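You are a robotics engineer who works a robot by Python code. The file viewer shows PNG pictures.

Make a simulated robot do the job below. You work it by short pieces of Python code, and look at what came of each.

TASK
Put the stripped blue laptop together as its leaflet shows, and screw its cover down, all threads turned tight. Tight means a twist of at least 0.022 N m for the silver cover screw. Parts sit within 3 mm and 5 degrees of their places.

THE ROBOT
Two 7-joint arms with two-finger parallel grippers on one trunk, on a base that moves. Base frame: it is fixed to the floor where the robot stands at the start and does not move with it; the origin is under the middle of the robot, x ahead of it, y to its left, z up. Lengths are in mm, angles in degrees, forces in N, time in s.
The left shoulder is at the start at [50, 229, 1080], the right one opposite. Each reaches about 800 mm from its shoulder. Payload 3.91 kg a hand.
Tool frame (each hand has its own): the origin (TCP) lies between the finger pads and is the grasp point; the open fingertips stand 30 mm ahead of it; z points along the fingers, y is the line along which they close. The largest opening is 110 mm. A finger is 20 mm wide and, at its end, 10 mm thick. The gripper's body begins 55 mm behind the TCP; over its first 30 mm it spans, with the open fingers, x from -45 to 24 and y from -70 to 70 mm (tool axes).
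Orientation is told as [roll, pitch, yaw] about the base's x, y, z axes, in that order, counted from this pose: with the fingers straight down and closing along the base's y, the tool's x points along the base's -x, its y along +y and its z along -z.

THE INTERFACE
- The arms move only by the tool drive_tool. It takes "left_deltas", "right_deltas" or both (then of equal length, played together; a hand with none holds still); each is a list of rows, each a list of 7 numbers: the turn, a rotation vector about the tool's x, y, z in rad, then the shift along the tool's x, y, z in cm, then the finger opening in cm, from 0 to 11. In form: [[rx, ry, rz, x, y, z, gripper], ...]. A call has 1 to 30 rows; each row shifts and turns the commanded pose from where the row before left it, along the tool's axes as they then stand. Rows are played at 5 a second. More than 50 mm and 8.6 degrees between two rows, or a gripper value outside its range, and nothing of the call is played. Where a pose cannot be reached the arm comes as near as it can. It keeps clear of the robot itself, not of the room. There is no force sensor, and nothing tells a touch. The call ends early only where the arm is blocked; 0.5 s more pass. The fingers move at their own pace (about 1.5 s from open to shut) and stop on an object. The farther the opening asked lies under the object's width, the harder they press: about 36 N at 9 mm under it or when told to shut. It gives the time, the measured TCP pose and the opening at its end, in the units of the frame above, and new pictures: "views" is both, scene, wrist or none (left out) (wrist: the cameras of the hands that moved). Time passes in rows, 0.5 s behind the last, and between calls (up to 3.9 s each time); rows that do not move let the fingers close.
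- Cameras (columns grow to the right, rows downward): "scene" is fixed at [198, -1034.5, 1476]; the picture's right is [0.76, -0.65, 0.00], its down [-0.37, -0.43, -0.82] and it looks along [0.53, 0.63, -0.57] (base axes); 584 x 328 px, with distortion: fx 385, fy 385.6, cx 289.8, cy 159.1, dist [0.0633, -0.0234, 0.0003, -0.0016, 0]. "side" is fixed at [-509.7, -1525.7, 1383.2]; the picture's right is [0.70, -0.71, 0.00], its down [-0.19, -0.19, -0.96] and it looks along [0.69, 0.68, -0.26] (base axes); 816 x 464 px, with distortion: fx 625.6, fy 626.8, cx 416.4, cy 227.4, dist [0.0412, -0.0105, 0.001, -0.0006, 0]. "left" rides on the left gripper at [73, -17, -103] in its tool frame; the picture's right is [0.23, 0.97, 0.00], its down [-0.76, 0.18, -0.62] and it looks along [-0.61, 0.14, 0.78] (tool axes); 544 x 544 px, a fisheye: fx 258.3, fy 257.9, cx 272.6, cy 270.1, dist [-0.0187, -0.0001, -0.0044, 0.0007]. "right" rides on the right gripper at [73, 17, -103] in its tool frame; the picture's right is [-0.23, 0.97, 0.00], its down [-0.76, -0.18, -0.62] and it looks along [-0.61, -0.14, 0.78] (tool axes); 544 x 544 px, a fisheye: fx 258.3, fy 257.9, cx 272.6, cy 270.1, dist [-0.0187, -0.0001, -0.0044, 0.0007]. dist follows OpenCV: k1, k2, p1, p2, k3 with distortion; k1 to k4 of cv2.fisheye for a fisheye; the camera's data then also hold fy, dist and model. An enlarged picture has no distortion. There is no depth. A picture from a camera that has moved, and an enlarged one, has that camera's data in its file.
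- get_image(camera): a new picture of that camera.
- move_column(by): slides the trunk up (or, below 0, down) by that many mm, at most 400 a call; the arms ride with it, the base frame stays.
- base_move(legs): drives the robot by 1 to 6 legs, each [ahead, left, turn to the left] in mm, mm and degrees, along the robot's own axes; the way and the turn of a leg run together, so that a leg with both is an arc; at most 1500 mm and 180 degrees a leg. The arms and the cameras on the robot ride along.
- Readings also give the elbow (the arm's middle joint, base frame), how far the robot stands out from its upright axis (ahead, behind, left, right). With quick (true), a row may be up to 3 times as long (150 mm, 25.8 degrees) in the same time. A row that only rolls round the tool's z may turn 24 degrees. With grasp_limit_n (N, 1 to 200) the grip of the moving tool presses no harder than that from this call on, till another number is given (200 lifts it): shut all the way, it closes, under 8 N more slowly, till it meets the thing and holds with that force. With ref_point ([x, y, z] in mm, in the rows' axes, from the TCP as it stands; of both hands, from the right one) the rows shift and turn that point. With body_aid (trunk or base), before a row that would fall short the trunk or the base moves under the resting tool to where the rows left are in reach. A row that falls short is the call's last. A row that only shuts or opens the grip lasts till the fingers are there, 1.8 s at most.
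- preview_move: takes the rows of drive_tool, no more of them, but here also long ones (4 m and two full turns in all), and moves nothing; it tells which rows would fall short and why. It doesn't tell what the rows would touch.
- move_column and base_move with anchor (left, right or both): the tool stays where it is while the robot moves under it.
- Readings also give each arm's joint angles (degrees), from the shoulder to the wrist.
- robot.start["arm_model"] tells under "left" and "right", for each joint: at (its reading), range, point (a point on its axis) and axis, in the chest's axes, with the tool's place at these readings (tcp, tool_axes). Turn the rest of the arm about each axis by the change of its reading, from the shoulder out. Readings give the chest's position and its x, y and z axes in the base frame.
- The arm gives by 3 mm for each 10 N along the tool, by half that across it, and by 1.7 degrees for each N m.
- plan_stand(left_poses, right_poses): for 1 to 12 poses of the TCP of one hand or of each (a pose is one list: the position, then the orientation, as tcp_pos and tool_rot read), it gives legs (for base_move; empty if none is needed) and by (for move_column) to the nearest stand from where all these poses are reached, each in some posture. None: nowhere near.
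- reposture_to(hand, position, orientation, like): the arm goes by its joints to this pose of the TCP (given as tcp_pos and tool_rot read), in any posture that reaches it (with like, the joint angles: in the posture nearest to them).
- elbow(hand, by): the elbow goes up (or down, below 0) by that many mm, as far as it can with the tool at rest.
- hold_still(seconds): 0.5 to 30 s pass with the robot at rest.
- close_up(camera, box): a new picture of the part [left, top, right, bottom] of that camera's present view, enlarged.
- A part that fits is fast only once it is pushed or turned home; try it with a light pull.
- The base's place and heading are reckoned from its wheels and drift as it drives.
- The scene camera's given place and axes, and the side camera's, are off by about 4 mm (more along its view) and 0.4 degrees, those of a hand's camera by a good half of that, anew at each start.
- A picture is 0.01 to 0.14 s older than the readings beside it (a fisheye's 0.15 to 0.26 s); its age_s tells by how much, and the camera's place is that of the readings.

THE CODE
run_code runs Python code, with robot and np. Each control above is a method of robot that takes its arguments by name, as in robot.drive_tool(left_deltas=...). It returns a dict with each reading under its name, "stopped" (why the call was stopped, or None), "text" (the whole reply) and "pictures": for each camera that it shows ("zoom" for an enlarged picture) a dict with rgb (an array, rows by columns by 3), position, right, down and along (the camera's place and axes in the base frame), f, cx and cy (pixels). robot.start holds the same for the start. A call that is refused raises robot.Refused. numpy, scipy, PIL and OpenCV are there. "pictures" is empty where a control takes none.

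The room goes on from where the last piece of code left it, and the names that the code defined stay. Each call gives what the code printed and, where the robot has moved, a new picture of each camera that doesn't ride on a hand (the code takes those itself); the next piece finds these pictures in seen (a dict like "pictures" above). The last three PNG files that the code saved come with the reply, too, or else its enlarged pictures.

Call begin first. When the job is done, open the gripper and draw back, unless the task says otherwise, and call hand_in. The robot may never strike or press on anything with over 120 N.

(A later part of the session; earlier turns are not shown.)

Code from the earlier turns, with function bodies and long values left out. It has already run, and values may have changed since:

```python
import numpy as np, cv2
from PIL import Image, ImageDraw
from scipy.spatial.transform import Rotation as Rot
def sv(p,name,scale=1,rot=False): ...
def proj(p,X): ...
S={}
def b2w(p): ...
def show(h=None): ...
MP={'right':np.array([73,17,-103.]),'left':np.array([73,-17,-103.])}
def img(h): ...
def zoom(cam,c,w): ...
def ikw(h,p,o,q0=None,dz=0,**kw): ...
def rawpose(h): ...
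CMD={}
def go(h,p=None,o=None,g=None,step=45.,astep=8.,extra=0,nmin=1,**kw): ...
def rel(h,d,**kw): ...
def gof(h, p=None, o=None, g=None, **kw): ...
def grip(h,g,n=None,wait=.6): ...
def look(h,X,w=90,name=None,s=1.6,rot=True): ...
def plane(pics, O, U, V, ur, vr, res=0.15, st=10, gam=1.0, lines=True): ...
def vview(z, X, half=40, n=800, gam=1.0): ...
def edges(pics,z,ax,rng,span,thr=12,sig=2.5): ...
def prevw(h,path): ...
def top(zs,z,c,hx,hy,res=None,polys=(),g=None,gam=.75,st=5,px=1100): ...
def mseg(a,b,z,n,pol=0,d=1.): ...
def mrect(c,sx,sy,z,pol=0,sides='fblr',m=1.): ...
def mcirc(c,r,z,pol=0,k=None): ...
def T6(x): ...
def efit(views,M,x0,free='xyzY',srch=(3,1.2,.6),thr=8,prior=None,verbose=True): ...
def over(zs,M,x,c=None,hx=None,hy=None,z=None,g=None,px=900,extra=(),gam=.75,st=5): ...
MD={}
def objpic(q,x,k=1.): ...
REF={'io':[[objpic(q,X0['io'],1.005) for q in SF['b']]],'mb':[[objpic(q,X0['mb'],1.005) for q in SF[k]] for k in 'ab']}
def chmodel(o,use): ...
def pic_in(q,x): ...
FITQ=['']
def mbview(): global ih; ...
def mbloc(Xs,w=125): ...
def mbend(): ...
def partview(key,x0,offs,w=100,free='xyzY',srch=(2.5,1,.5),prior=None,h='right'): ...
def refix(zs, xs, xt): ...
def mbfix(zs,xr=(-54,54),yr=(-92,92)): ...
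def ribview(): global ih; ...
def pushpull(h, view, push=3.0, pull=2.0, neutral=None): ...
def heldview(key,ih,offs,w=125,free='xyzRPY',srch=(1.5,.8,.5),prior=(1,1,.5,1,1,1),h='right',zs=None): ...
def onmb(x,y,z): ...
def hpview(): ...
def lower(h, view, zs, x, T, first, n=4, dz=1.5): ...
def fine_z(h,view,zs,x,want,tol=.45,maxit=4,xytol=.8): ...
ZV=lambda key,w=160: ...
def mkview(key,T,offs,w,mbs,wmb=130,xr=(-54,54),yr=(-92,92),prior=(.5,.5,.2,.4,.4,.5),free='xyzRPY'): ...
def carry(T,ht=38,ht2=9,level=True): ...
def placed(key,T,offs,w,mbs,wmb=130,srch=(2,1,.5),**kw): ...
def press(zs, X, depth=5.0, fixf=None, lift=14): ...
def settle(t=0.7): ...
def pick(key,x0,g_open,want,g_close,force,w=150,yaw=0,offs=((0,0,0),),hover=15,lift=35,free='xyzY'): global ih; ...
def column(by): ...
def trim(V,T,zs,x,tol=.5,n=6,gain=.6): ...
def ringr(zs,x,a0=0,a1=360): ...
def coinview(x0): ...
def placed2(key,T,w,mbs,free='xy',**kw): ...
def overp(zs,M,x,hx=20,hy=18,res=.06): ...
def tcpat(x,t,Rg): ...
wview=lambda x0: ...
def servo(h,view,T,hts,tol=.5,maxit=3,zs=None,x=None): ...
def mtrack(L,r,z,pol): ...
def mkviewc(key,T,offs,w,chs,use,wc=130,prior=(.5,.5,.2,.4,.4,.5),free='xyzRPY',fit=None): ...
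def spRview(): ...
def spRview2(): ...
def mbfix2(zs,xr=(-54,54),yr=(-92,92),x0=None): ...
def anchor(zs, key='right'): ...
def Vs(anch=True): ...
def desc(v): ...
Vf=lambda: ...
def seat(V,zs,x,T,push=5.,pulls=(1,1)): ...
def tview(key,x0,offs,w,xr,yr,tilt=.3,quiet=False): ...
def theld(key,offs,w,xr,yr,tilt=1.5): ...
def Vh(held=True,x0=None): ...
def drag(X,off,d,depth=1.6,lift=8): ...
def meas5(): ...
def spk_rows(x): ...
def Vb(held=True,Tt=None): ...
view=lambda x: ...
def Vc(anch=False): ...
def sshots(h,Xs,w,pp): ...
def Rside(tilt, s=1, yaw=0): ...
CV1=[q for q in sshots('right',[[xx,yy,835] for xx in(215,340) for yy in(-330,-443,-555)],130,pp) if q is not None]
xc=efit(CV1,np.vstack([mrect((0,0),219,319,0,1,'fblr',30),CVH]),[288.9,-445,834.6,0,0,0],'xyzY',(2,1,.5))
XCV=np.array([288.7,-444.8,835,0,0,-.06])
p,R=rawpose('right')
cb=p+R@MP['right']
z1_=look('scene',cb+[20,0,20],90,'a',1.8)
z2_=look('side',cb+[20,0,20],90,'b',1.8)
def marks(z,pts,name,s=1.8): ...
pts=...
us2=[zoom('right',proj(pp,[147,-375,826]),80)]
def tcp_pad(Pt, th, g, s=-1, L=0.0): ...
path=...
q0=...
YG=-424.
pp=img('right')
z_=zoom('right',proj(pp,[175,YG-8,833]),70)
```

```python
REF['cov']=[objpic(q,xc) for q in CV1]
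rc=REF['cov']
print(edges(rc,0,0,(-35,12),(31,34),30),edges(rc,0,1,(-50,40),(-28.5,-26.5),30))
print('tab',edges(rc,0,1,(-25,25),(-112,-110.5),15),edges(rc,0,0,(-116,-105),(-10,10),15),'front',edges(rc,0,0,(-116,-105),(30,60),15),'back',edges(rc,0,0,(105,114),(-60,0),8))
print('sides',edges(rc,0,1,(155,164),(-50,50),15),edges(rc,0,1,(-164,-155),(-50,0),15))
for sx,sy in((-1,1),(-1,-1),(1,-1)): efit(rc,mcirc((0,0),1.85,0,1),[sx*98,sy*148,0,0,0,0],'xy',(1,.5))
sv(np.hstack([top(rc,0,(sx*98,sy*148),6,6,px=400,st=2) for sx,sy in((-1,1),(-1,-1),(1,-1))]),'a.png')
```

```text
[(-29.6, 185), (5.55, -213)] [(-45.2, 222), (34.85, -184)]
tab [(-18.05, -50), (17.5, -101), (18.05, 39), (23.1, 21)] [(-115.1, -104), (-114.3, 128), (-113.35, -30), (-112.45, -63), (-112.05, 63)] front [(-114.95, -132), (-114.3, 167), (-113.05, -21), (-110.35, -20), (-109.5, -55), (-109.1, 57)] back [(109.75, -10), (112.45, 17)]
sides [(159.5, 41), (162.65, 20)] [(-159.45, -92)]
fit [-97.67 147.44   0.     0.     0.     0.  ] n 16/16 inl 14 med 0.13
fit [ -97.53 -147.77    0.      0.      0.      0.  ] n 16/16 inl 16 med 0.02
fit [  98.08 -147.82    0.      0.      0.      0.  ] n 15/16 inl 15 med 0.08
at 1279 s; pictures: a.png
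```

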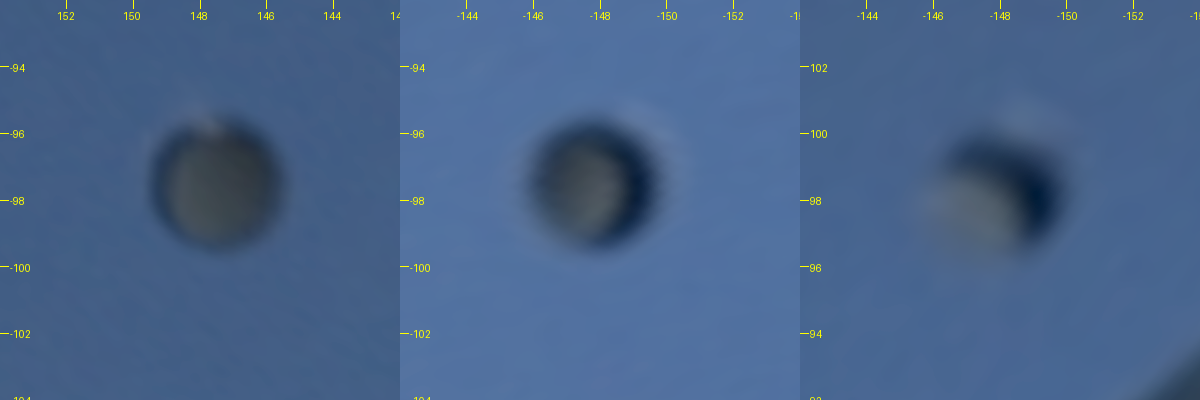

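```python
MD['cov']=np.vstack([mrect((-12.03,-5.18),35.15,80.05,0.05,-1,'fblr',1),
  mseg((-109.3,-120),(-109.3,-22),-1.6,(-1,0),0,2),mseg((-112.3,-16),(-112.3,4),-1.6,(-1,0),0,1),
  mseg((-90,-159.5),(40,-159.5),0,(0,-1),1,4),mseg((109.6,-120),(109.6,20),0,(1,0),1,4)])
def cview(x0,name=None,srch=(2.5,1.2,.6),prior=(3,3,3,.3,.5,.5)):
    pp=img('right'); p,R=T6(x0)
    zs=[q for q in sshots('right',[p+R@np.array(o,float) for o in[(-112,8,-2),(-110,-70,0),(-12,-5,0),(-40,-150,0),(109,-60,0)]],95,pp) if q is not None]
    x=efit(zs,MD['cov'],x0,'xyzRPY',srch,prior=prior,verbose=False)
    pt,Rt=zs[0]['tcp']; g=S['right_opening']+.5; P=pt+Rt@[0,g/2,29.4]; p,R=T6(x); Pc=R.T@(P-p)
    E=Rt.T@(p+R@[-112.5,20,-1.8]-P)
    print('cov',np.round(x,2),FITQ[0],'| pad tip in cover',np.round(Pc,2),'| tab edge: %.1f up the pad, %.2f off it'%(-E[2],-E[1]),'tipW',np.round(P,1))
    if name: sv(vview(zs[0],P+[0,-10,0],24,1000,.65),name+'.png')
    return zs,x,Pc
zs,x,Pc=cview(XCV)
sv(over(zs,MD['cov'],x,c=(283,-480),hx=125,hy=135,z=835,px=1000,st=20),'a.png')
```

```text
cov [ 288.98 -442.66  834.99    0.06   -0.03   -0.09] n 283/358 inl 283 med 0.03 | pad tip in cover [-120.35   18.87    5.71] | tab edge: -10.8 up the pad, 1.15 off it tipW [ 168.7 -423.6  840.7]
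at 1279 s; pictures: a.png
```

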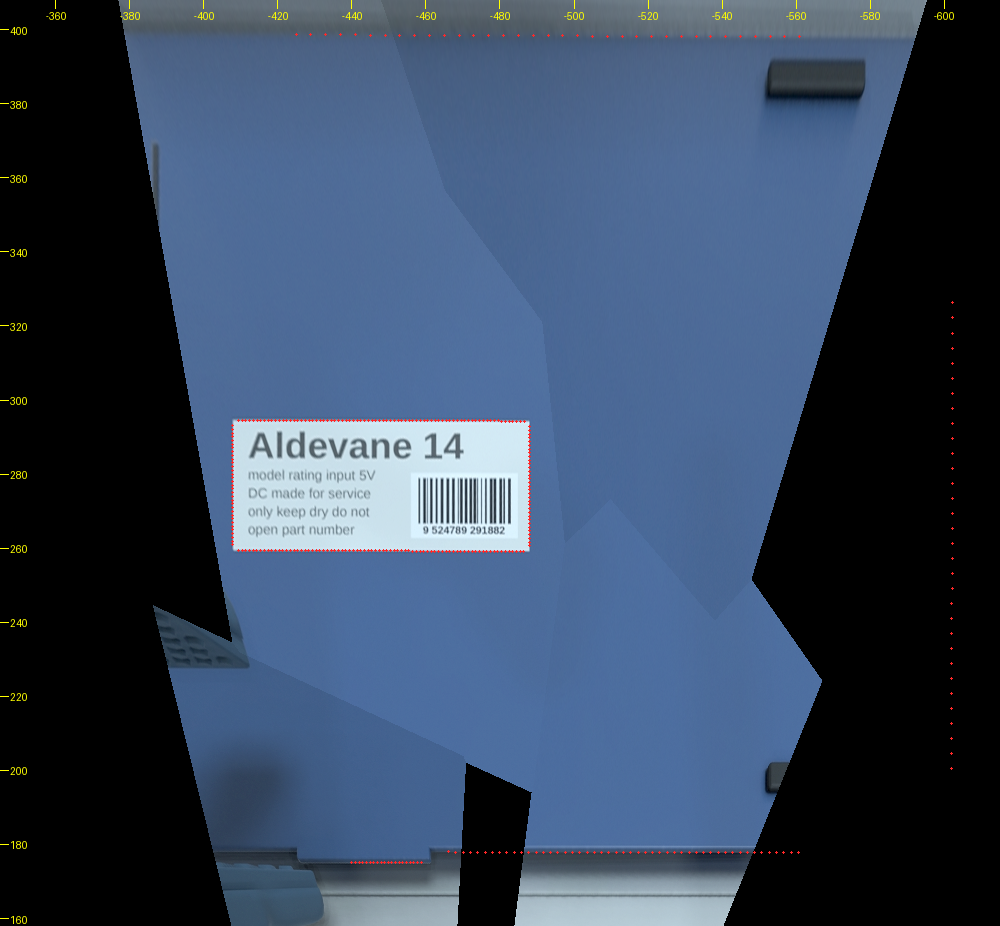

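```python
rel('right',np.array([-116.5,18.5,-2.5])-Pc,step=2); settle(.6); zs,x,Pc=cview(x)
rel('right',np.array([-115.5,18.5,-4.7])-Pc,step=1); settle(.6); zs,x,Pc=cview(x,'a')
```

```text
cov [ 288.97 -442.34  834.9     0.1    -0.07    0.04] n 278/358 inl 278 med 0.01 | pad tip in cover [-115.84   18.78   -2.86] | tab edge: -1.3 up the pad, 3.23 off it tipW [ 173.1 -423.6  831.9]
cov [ 288.18 -442.88  835.16    0.08   -0.04    0.1 ] n 278/358 inl 278 med 0.01 | pad tip in cover [-115.93   18.52   -4.53] | tab edge: -0.1 up the pad, 4.38 off it tipW [ 172.2 -424.6  830.6]
at 1282 s; pictures: scene, side, a.png
```

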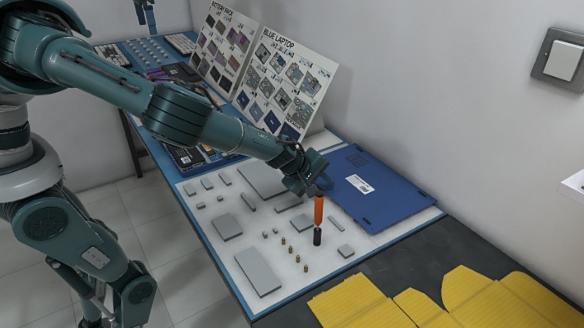

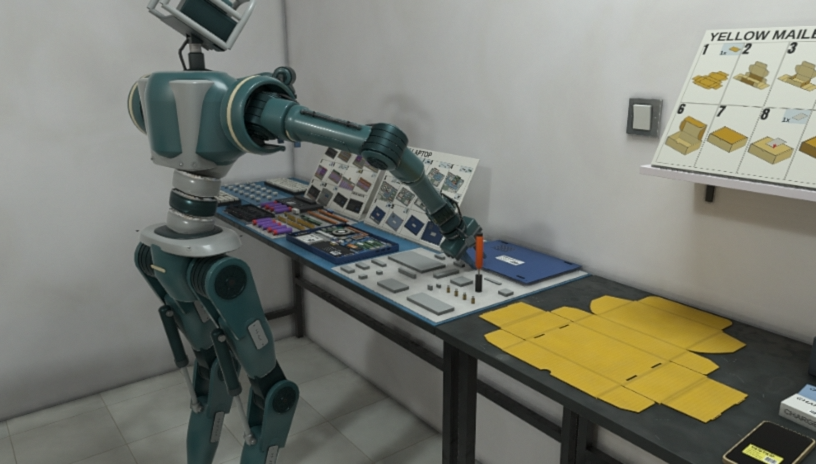

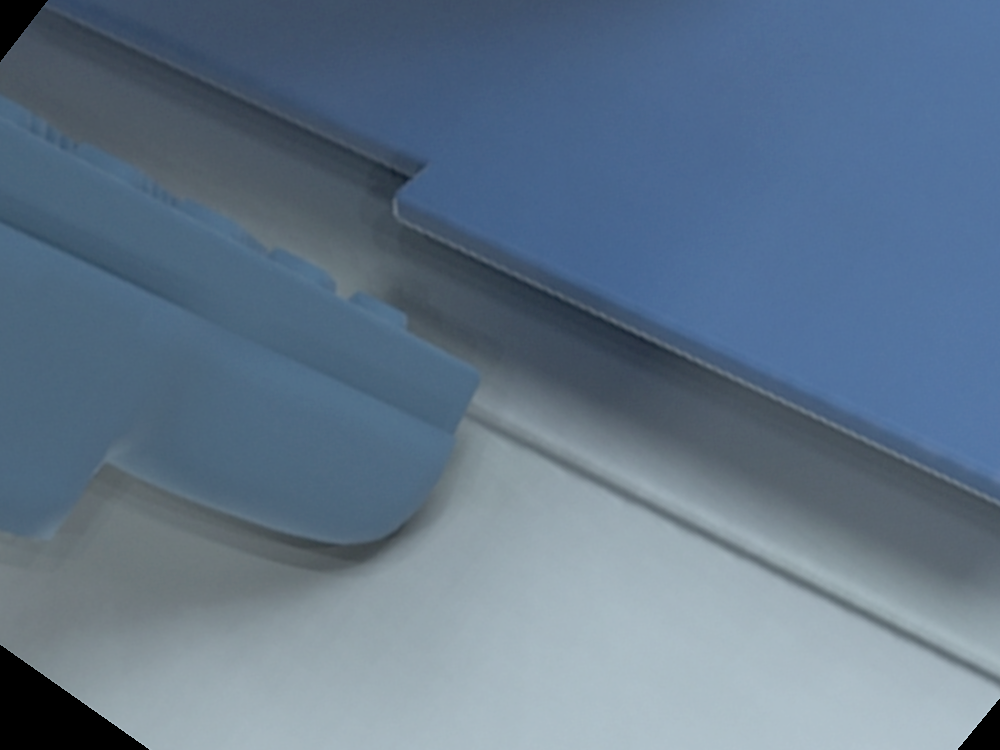

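```python
rel('right',[6.1,0,0.1],step=1); settle(.6); zs,x,Pc=cview(x,'a')
rel('right',[0.3,0,3],step=1); settle(.6); x0=x+[0,0,1.2,0,.9,0]; zs,x,Pc=cview(x0,prior=(3,3,3,.3,2,.5))
rel('right',[0.3,0,4],step=1); settle(.6); x0=x+[0,0,1.6,0,1.2,0]; zs,x,Pc=cview(x0,'b',prior=(3,3,3,.3,2,.5))
```

```text
cov [ 287.8  -443.2   834.37   -0.04    0.04    0.05] n 281/358 inl 281 med 0.01 | pad tip in cover [-110.63   18.87   -4.55] | tab edge: 3.3 up the pad, 0.34 off it tipW [ 177.2 -424.4  829.9]
cov [ 290.02 -444.    835.97    0.04    0.53    0.32] n 270/358 inl 270 med 0.02 | pad tip in cover [-111.53   18.34   -3.24] | tab edge: 1.7 up the pad, 0.19 off it tipW [ 178.4 -426.3  833.8]
cov [ 298.24 -441.32  833.66    0.09    0.95    0.18] n 124/358 inl 120 med 0.05 | pad tip in cover [-118.94   18.78    1.03] | tab edge: -6.4 up the pad, 2.99 off it tipW [ 179.3 -422.9  836.7]
at 1288 s; pictures: scene, side, a.png, b.png
```

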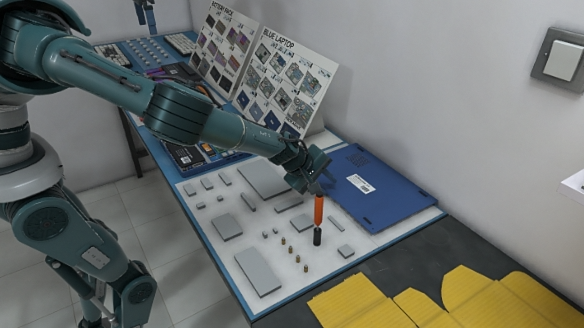

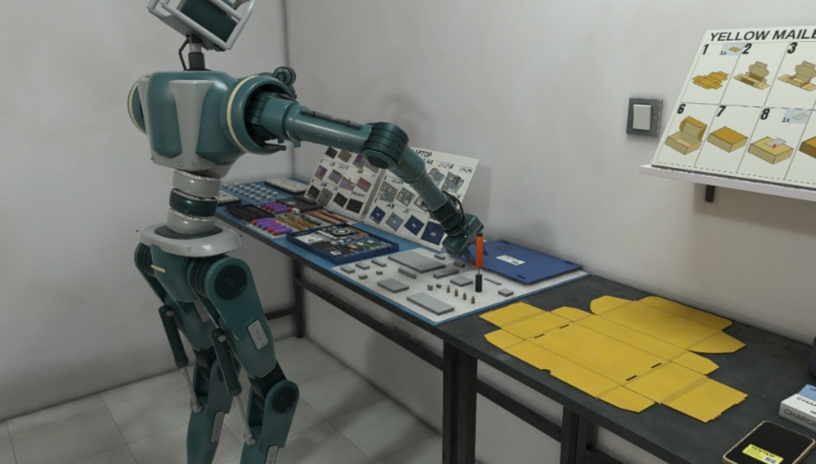

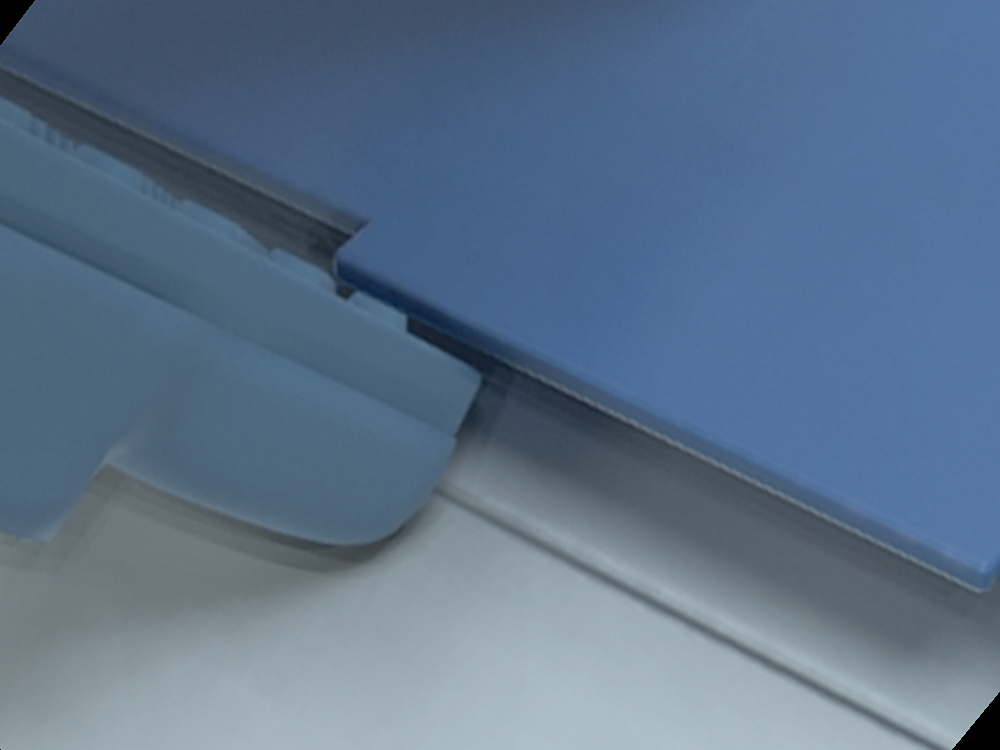

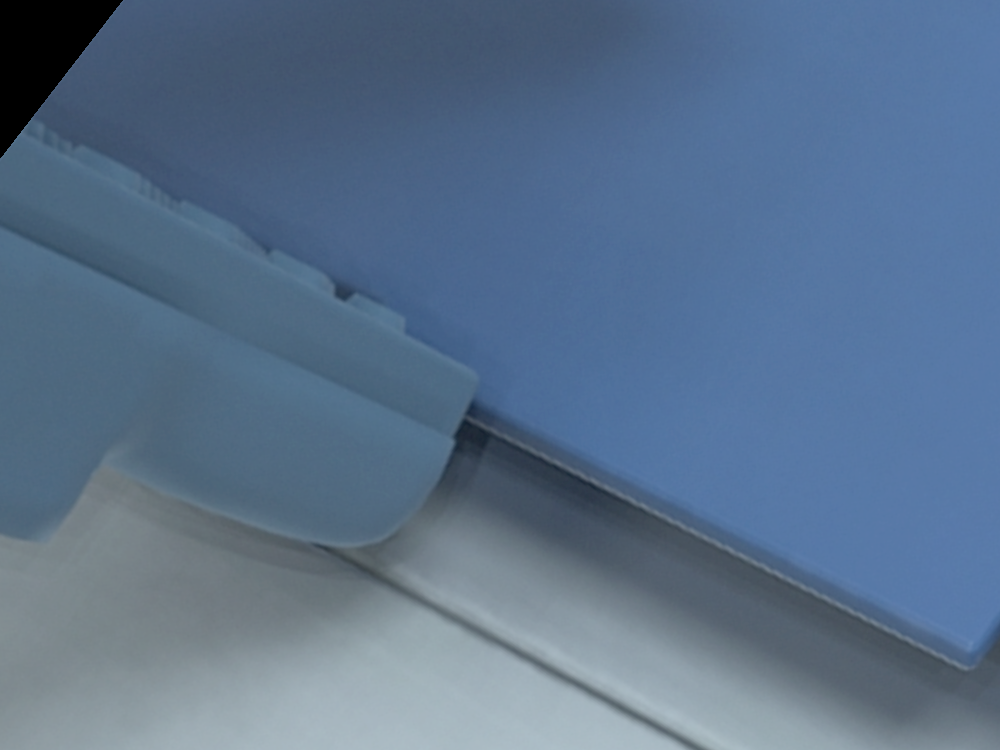

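```python
zs,x,Pc=cview(np.array([291,-443,834.8,0,0,.3]),srch=(3.5,1.5,.6))
z1_=look('scene',[395,-610,830],40,'a',1.8); z2_=look('side',[395,-610,830],40,'b',1.5)
sv(top([z1_],823,(390,-610),30,30,px=800),'c.png')
```

```text
cov [ 291.79 -441.44  834.07   -0.06    0.02   -0.26] n 290/358 inl 290 med 0.03 | pad tip in cover [-112.6    18.01    2.59] | tab edge: -3.4 up the pad, -2.75 off it tipW [ 179.3 -422.9  836.7]
at 1288 s; pictures: a.png, b.png, c.png
```

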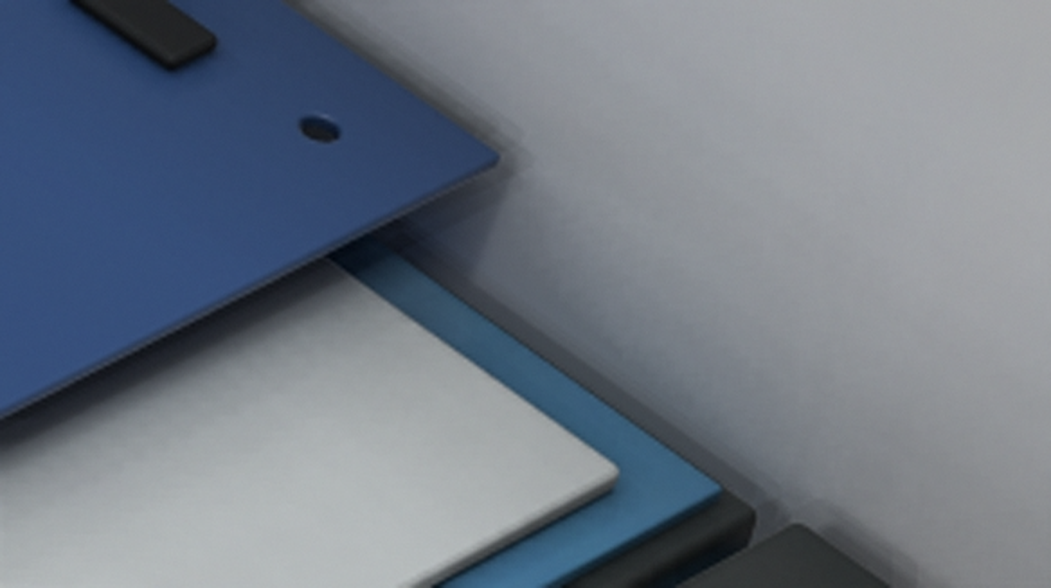

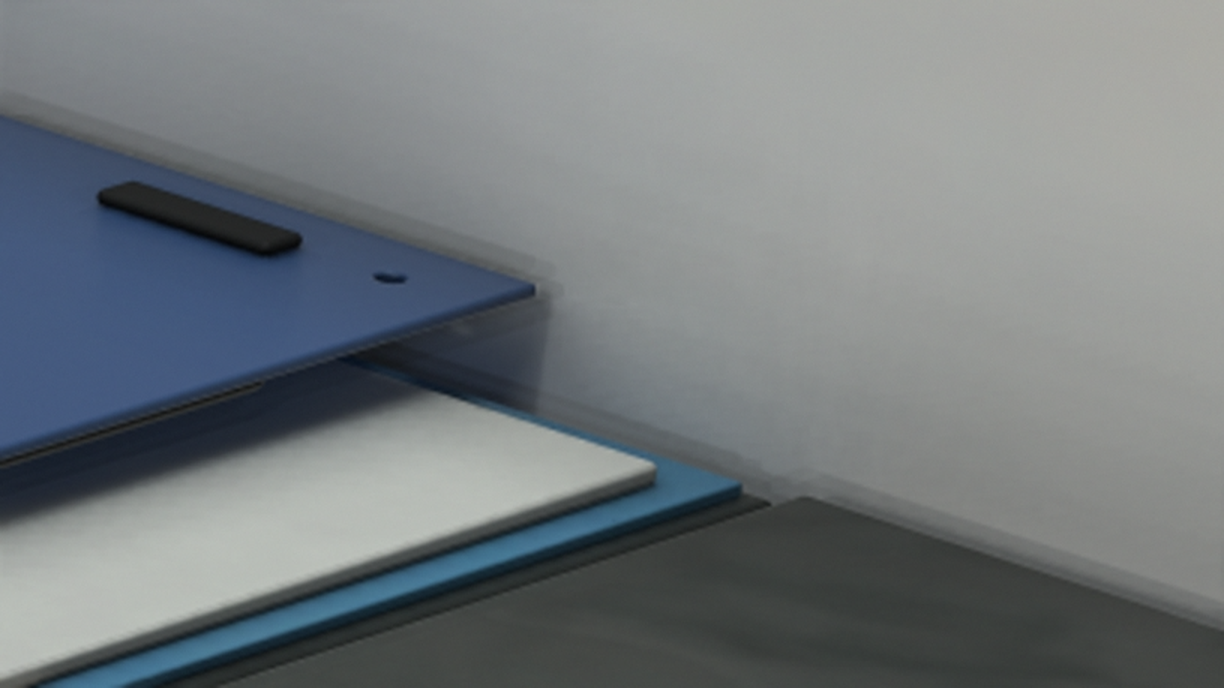

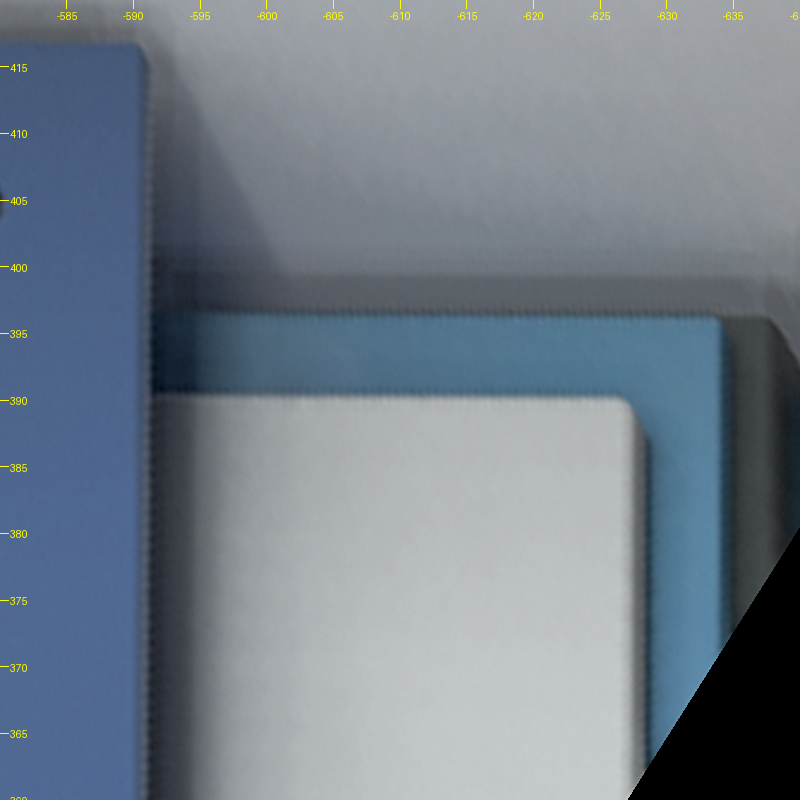

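```python
rel('right',[-4,0,0],step=2); rel('right',[0,0,-7.1],step=1.5); settle(.5); zs,x,Pc=cview(x)
for i in range(6):
    d=5.5 if i==0 else 2.
    rel('right',[d,0,0],step=1); settle(.5); zs,x,Pc=cview(x+[0 if i==0 else 1,0,0,0,0,0],'a',prior=(3,3,3,.3,2,.5),srch=(3,1.5,.6))
    if x[4]>.5: break
```

```text
cov [ 290.89 -442.35  835.6    -0.01   -0.06   -0.24] n 283/358 inl 283 med 0.02 | pad tip in cover [-116.1    18.08   -4.15] | tab edge: -0.5 up the pad, 4.27 off it tipW [ 174.9 -423.8  831.3]
cov [ 291.45 -442.97  835.24   -0.01   -0.1    -0.25] n 289/358 inl 288 med 0.02 | pad tip in cover [-110.61   18.15   -4.34] | tab edge: 3.2 up the pad, 0.19 off it tipW [ 180.9 -424.3  830.7]
cov [ 294.2  -443.33  835.12   -0.02    0.03   -0.03] n 296/358 inl 295 med 0.02 | pad tip in cover [-110.77   18.05   -4.36] | tab edge: 3.1 up the pad, 0.32 off it tipW [ 183.4 -425.2  830.8]
cov [ 294.22 -443.16  834.79    0.07    0.1     0.04] n 296/358 inl 296 med 0.02 | pad tip in cover [-110.37   18.31   -4.7 ] | tab edge: 3.6 up the pad, 0.23 off it tipW [ 183.8 -424.9  830.3]
cov [ 293.32 -443.42  836.18    0.04    1.26    0.1 ] n 291/358 inl 291 med 0.02 | pad tip in cover [-107.53   18.91   -7.84] | tab edge: 7.8 up the pad, 0.27 off it tipW [ 185.6 -424.7  830.7]
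at 1296 s; pictures: scene, side, a.png
```

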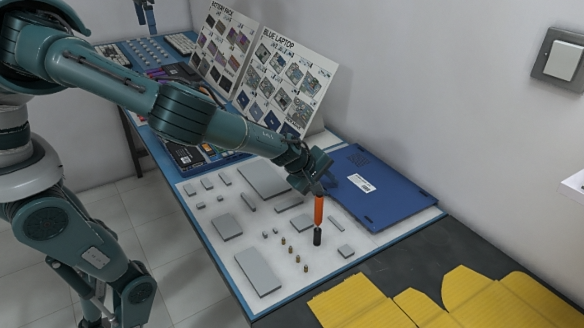

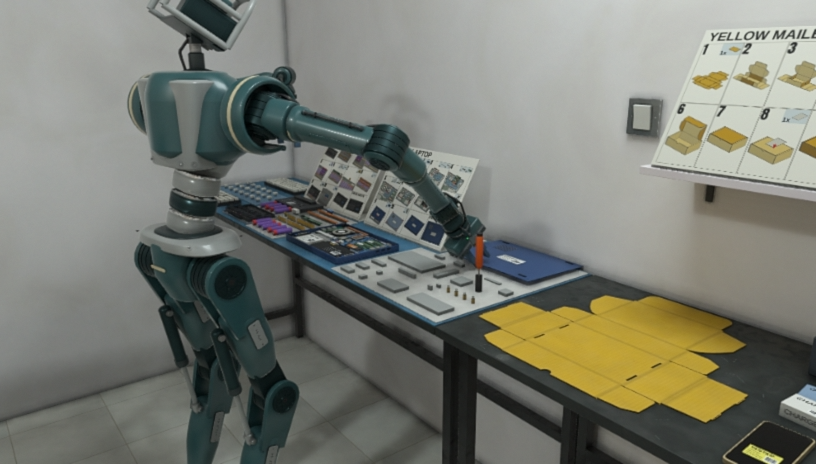

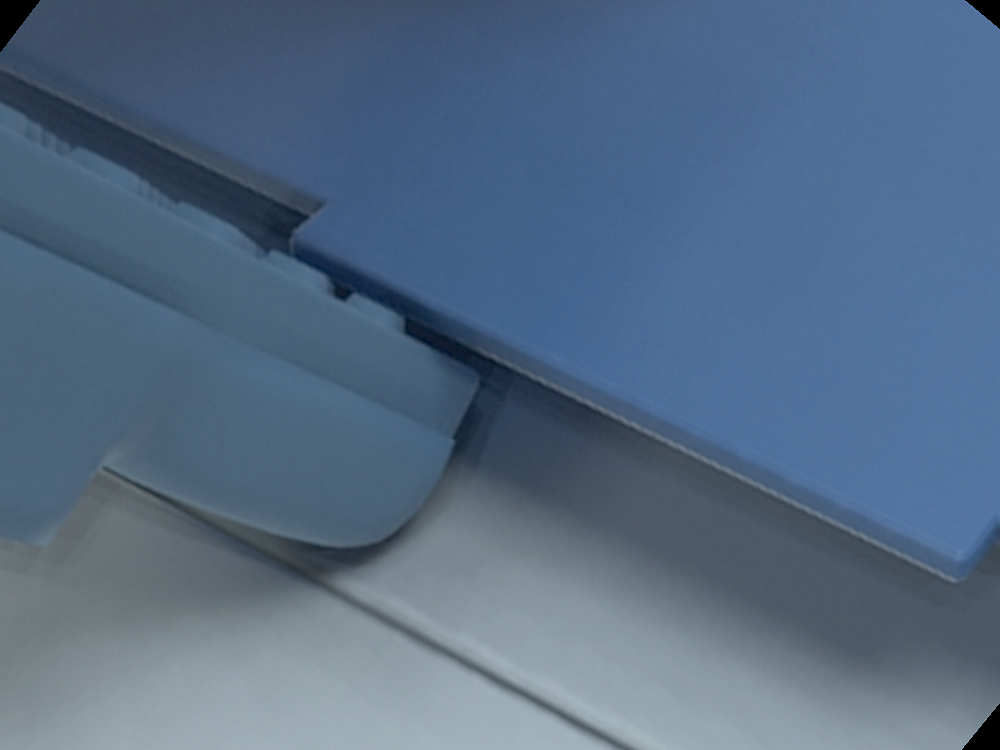

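```python
XW=403.4; XR=362.
def edge_at(phi):
    f=np.radians(phi); xe=XW-222.1*np.cos(f)-1.8*np.sin(f); return np.array([xe,YG,833.2+(XR-xe)*np.tan(f)])
def cov_at(phi,x):
    R=Rot.from_euler('y',phi,degrees=True).as_matrix(); e=edge_at(phi); e[1]=x[1]
    return np.r_[e-R@[-112.5,0,-1.8],0,phi,x[5]]
p_,R_=tcp_pad(edge_at(1.26),50,30.2,L=7.8); BIAS=CMD['right'][0]-p_; print(BIAS, CMD['right'][0])
def step_to(th,phi,L,g=30.2,n=6):
    global zs,x,Pc
    p_,R_=tcp_pad(edge_at(phi),th,g,L=L); go('right',p_+BIAS,R_,step=1.6,astep=1.2); settle(.6)
    zs,x,Pc=cview(cov_at(phi,x),'a',prior=(3,3,3,.5,2,.5),srch=(4,2,1,.6))
step_to(46,3,11); step_to(41,5,15); step_to(36,7.5,20)
sv(img('right'),'b.png',1.4,True)
```

```text
[ 0.984 -0.65  -1.318] [ 179.982 -424.65   862.109]
cov [ 294.37 -443.12  838.46    0.02    3.37    0.13] n 288/358 inl 286 med 0.03 | pad tip in cover [-103.98   18.42  -10.08] | tab edge: 11.9 up the pad, 0.29 off it tipW [ 189.9 -424.9  834.5]
cov [ 301.14 -444.31  839.67   -0.07    2.47    0.04] n 133/358 inl 120 med 0.05 | pad tip in cover [-107.23   18.21   -6.58] | tab edge: 7.1 up the pad, 0.44 off it tipW [ 193.7 -426.2  837.7]
cov [ 301.52 -444.54  841.76   -0.12    5.81   -0.12] n 139/358 inl 115 med 0.05 | pad tip in cover [-102.1    18.36   -8.45] | tab edge: 12.3 up the pad, 0.50 off it tipW [ 199.1 -426.   843.7]
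at 1302 s; pictures: scene, side, a.png, b.png
```

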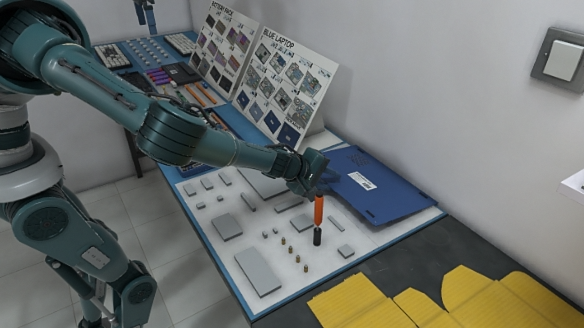

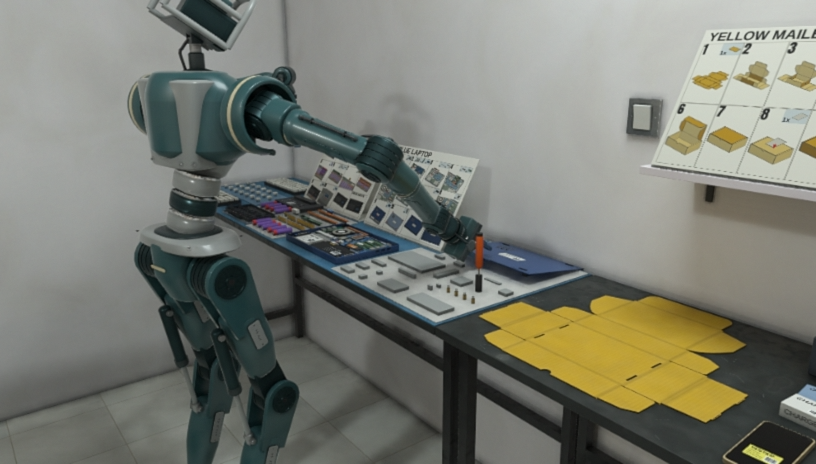

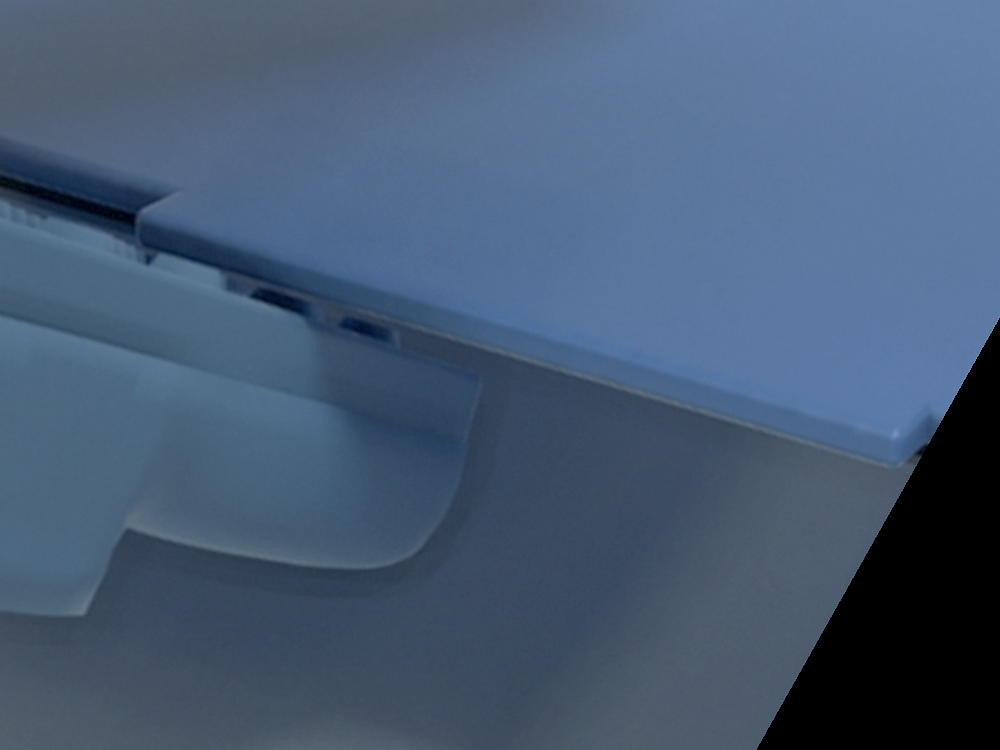

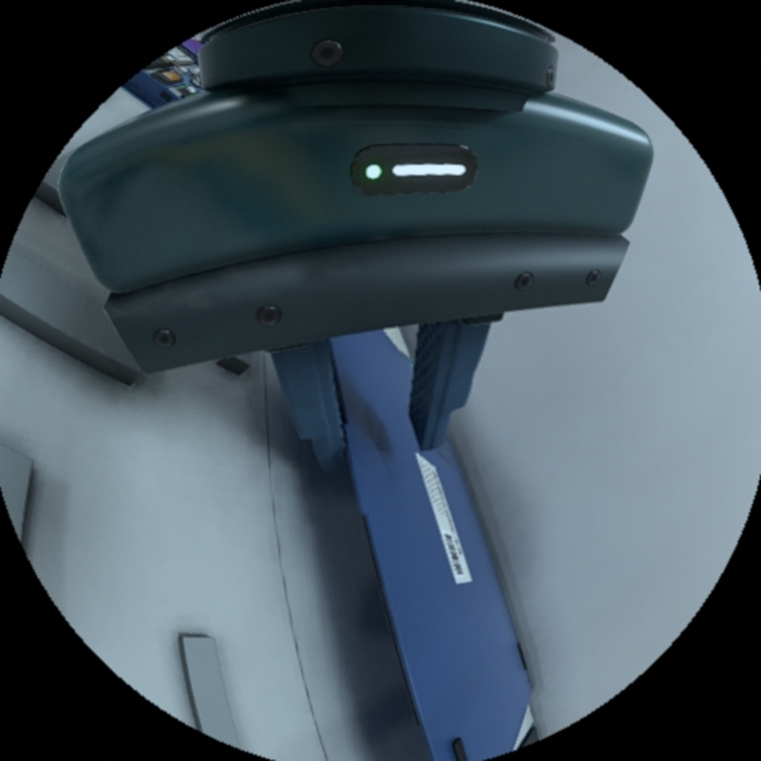

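```python
MCS=np.vstack([mrect((-12.03,-5.18),35.15,80.05,0.05,-1,'fblr',1),mseg((-100,-159.5),(100,-159.5),-1.5,(0,-1),0,3),mseg((109.6,-150),(109.6,120),0,(1,0),1,3),mseg((-109.4,-150),(-109.4,-90),0,(-1,0),0,3),mseg((-20,159.5),(100,159.5),0,(0,1),1,3)])
def scfit(x0,srch=(6,3,1.5)):
    p,R=T6(x0); pp=img('scene'); ss=[zoom('scene',proj(pp,p+R@np.array(o,float)),100) for o in[(-50,-110,0),(60,-100,0),(0,0,0),(70,100,0)]]
    x=efit(ss,MCS,x0,'xyzRPY',srch,thr=5,prior=(5,5,5,1,5,1)); return ss,x
ss,xs=scfit(cov_at(7.5,x))
sv(over(ss,MCS,xs,px=1000,st=20),'a.png')
zs,x,Pc=cview(np.r_[xs[0],-443.2,xs[2],0,xs[4],0],prior=(3,3,3,.5,2,.5),srch=(4,2,1,.6))
```

```text
fit [ 295.95 -439.99  844.83    0.11    8.17   -0.31] n 437/438 inl 384 med 0.06
cov [ 287.6  -445.81  855.11    0.05   -6.53   -0.71] n 86/358 inl 58 med 0.17 | pad tip in cover [-89.43  18.74  -1.3 ] | tab edge: 16.6 up the pad, -15.98 off it tipW [ 199.1 -426.   843.7]
at 1302 s; pictures: a.png
```

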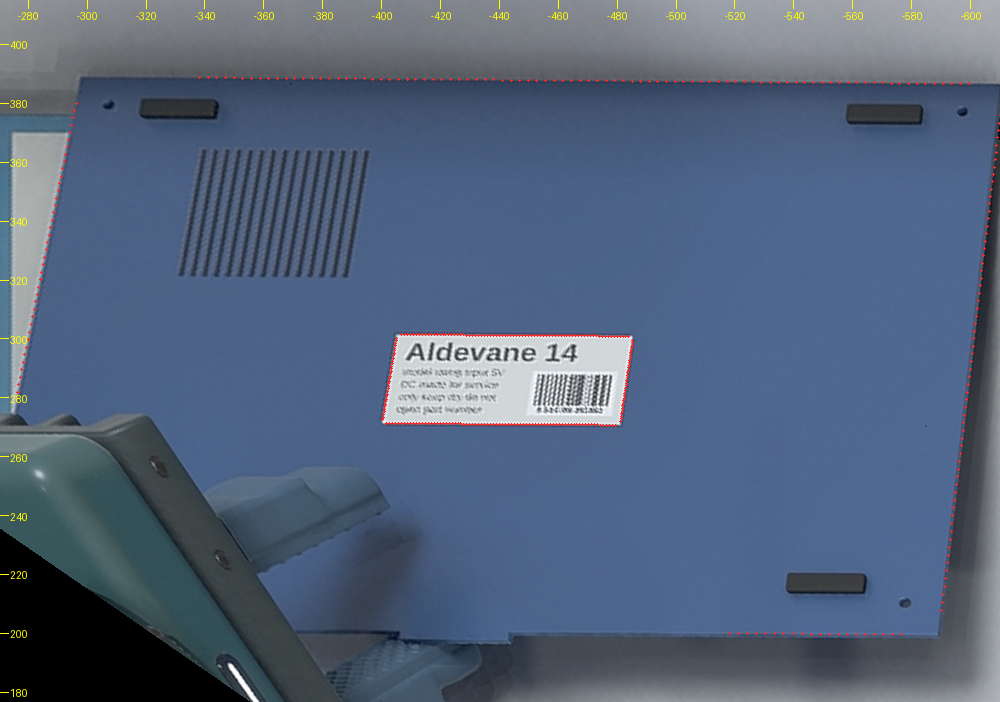

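```python
def step2(th,phi,L,g=30.2):
    global xs,ss
    p_,R_=tcp_pad(edge_at(phi),th,g,L=L); low=min((p_+R_@np.array(c))[2] for c in ([24,70,-55],[24,70,-85])); print('body low',round(low,1))
    assert low>840
    go('right',p_+BIAS,R_,step=1.8,astep=1.2); settle(.6)
    ss,xs=scfit(cov_at(phi+.6,x_ref)+[1.5,3,0,0,0,0])
x_ref=np.array([294,-443.2,0,0,0,0.])
step2(31,10,25); step2(26,12.5,29); step2(21,14.5,32)
sv(over(ss,MCS,xs,px=1000,st=20),'b.png'); sv(img('right'),'a.png',1.4,True)
p,R=rawpose('right'); look('right',p+R@[10,10,10],90,'c',1.5)
```

```text
body low 848.1
fit [ 296.63 -439.92  848.51    0.08   10.72   -0.35] n 434/438 inl 372 med 0.06
body low 847.1
fit [ 297.68 -439.76  852.92    0.08   13.2    -0.37] n 435/438 inl 380 med 0.09
body low 845.7
fit [ 298.42 -439.87  855.73    0.09   14.79   -0.35] n 428/438 inl 360 med 0.08
at 1308 s; pictures: scene, side, b.png, a.png, c.png
```

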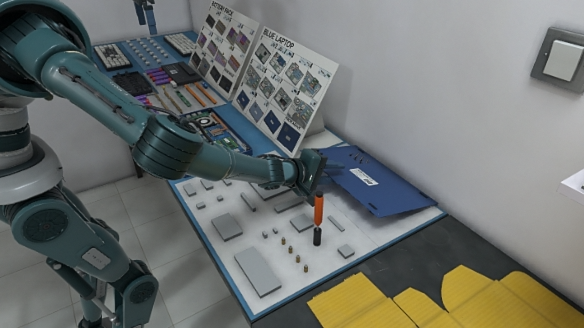

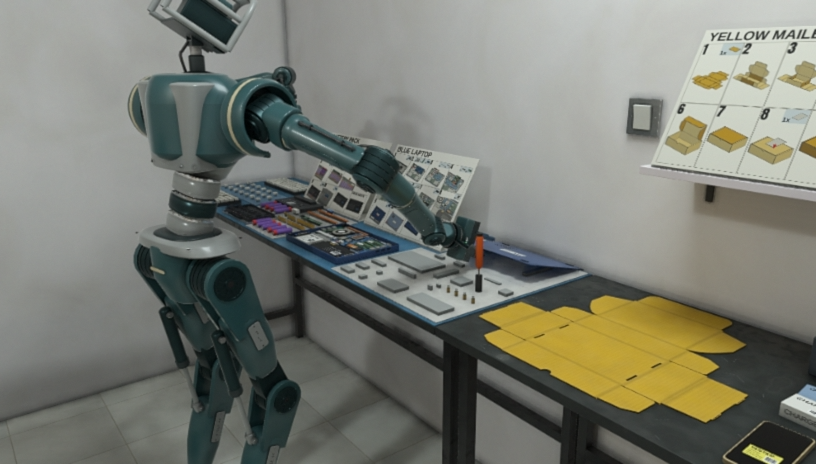

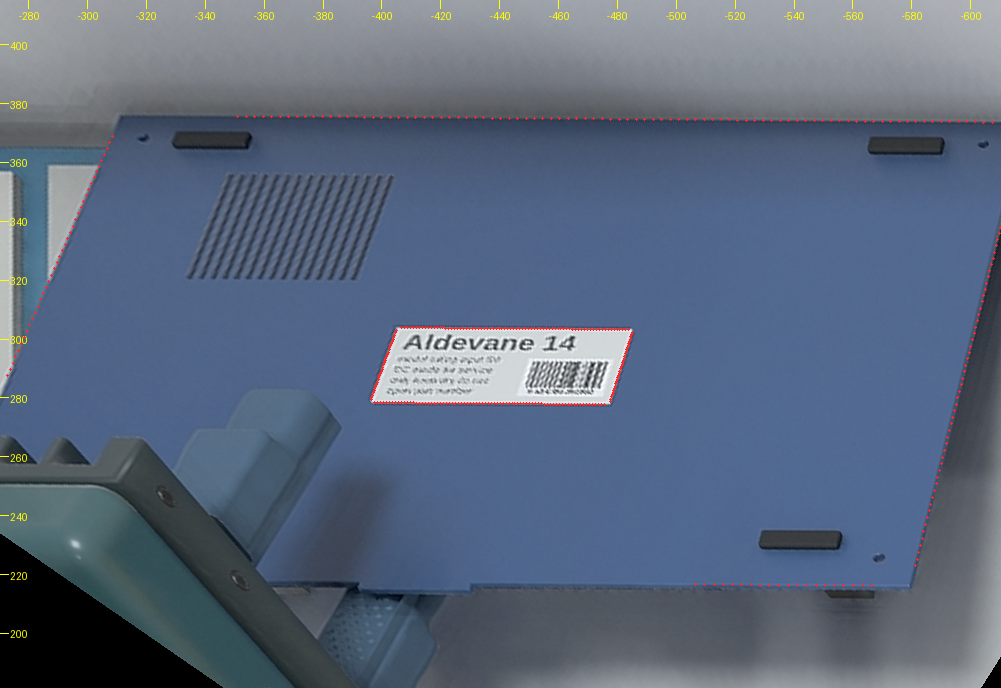

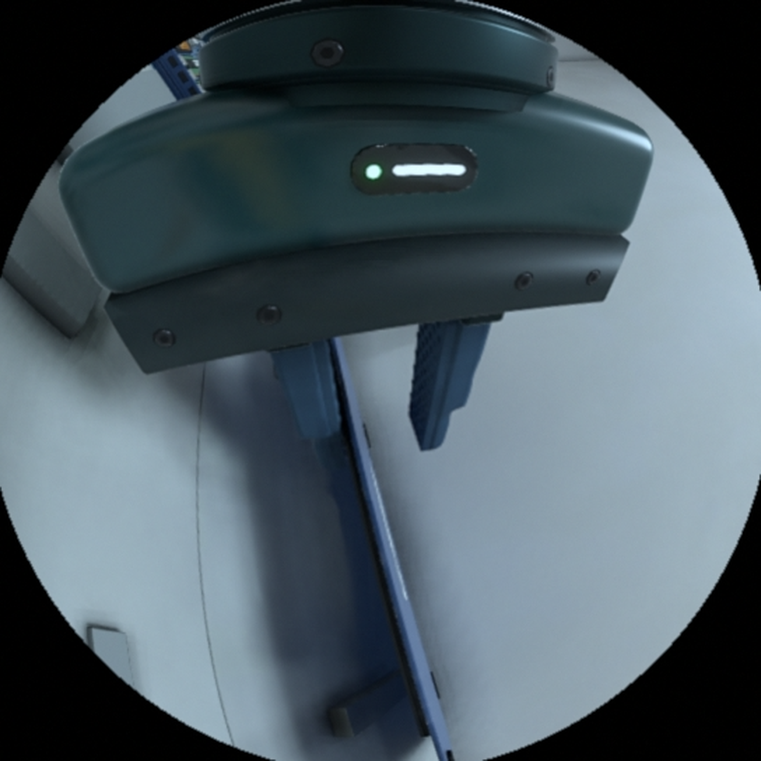

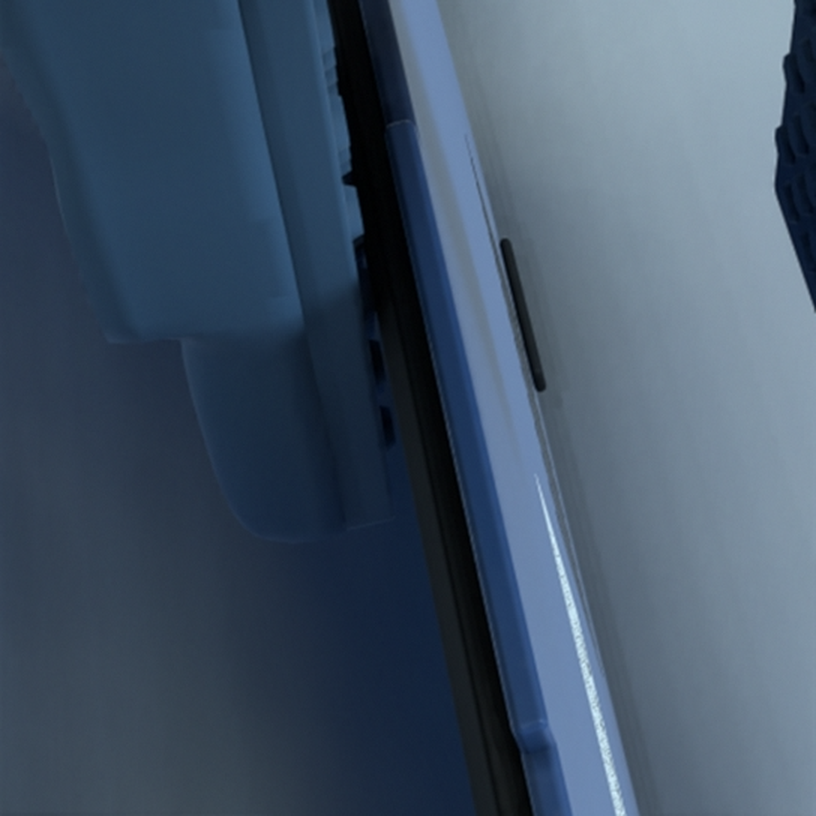

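```python
p_,R_=tcp_pad(edge_at(14.7),19,30.2,L=33); print(min((p_+R_@np.array(c))[2] for c in ([24,70,-55],[24,70,-85])))
go('right',p_+BIAS,R_,step=1.5,astep=1); settle(.5)
for g in (22,14,7): print(grip('right',g,200,wait=.5))
print(grip('right',0,200,wait=1.))
ss,xs=scfit(np.r_[300,-440,862,0,18.5,-.35])
p,R=rawpose('right'); look('right',p+R@[10,5,10],90,'c',1.5); sv(over(ss,MCS,xs,px=1000,st=20),'b.png'); show('right')
```

```text
843.6436160217852
22.1
14.2
6.1
4.3
fit [ 300.3  -440.18  862.72    0.02   18.66   -0.45] n 434/438 inl 344 med 0.10
right [ 196.7 -424.6  890.7] [-71.2   0.   90. ] open 4.3 J [ 25  71 -64  82 -51 -29  48] elb z 1143 t 1314.5
at 1314 s; pictures: scene, side, c.png, b.png
```

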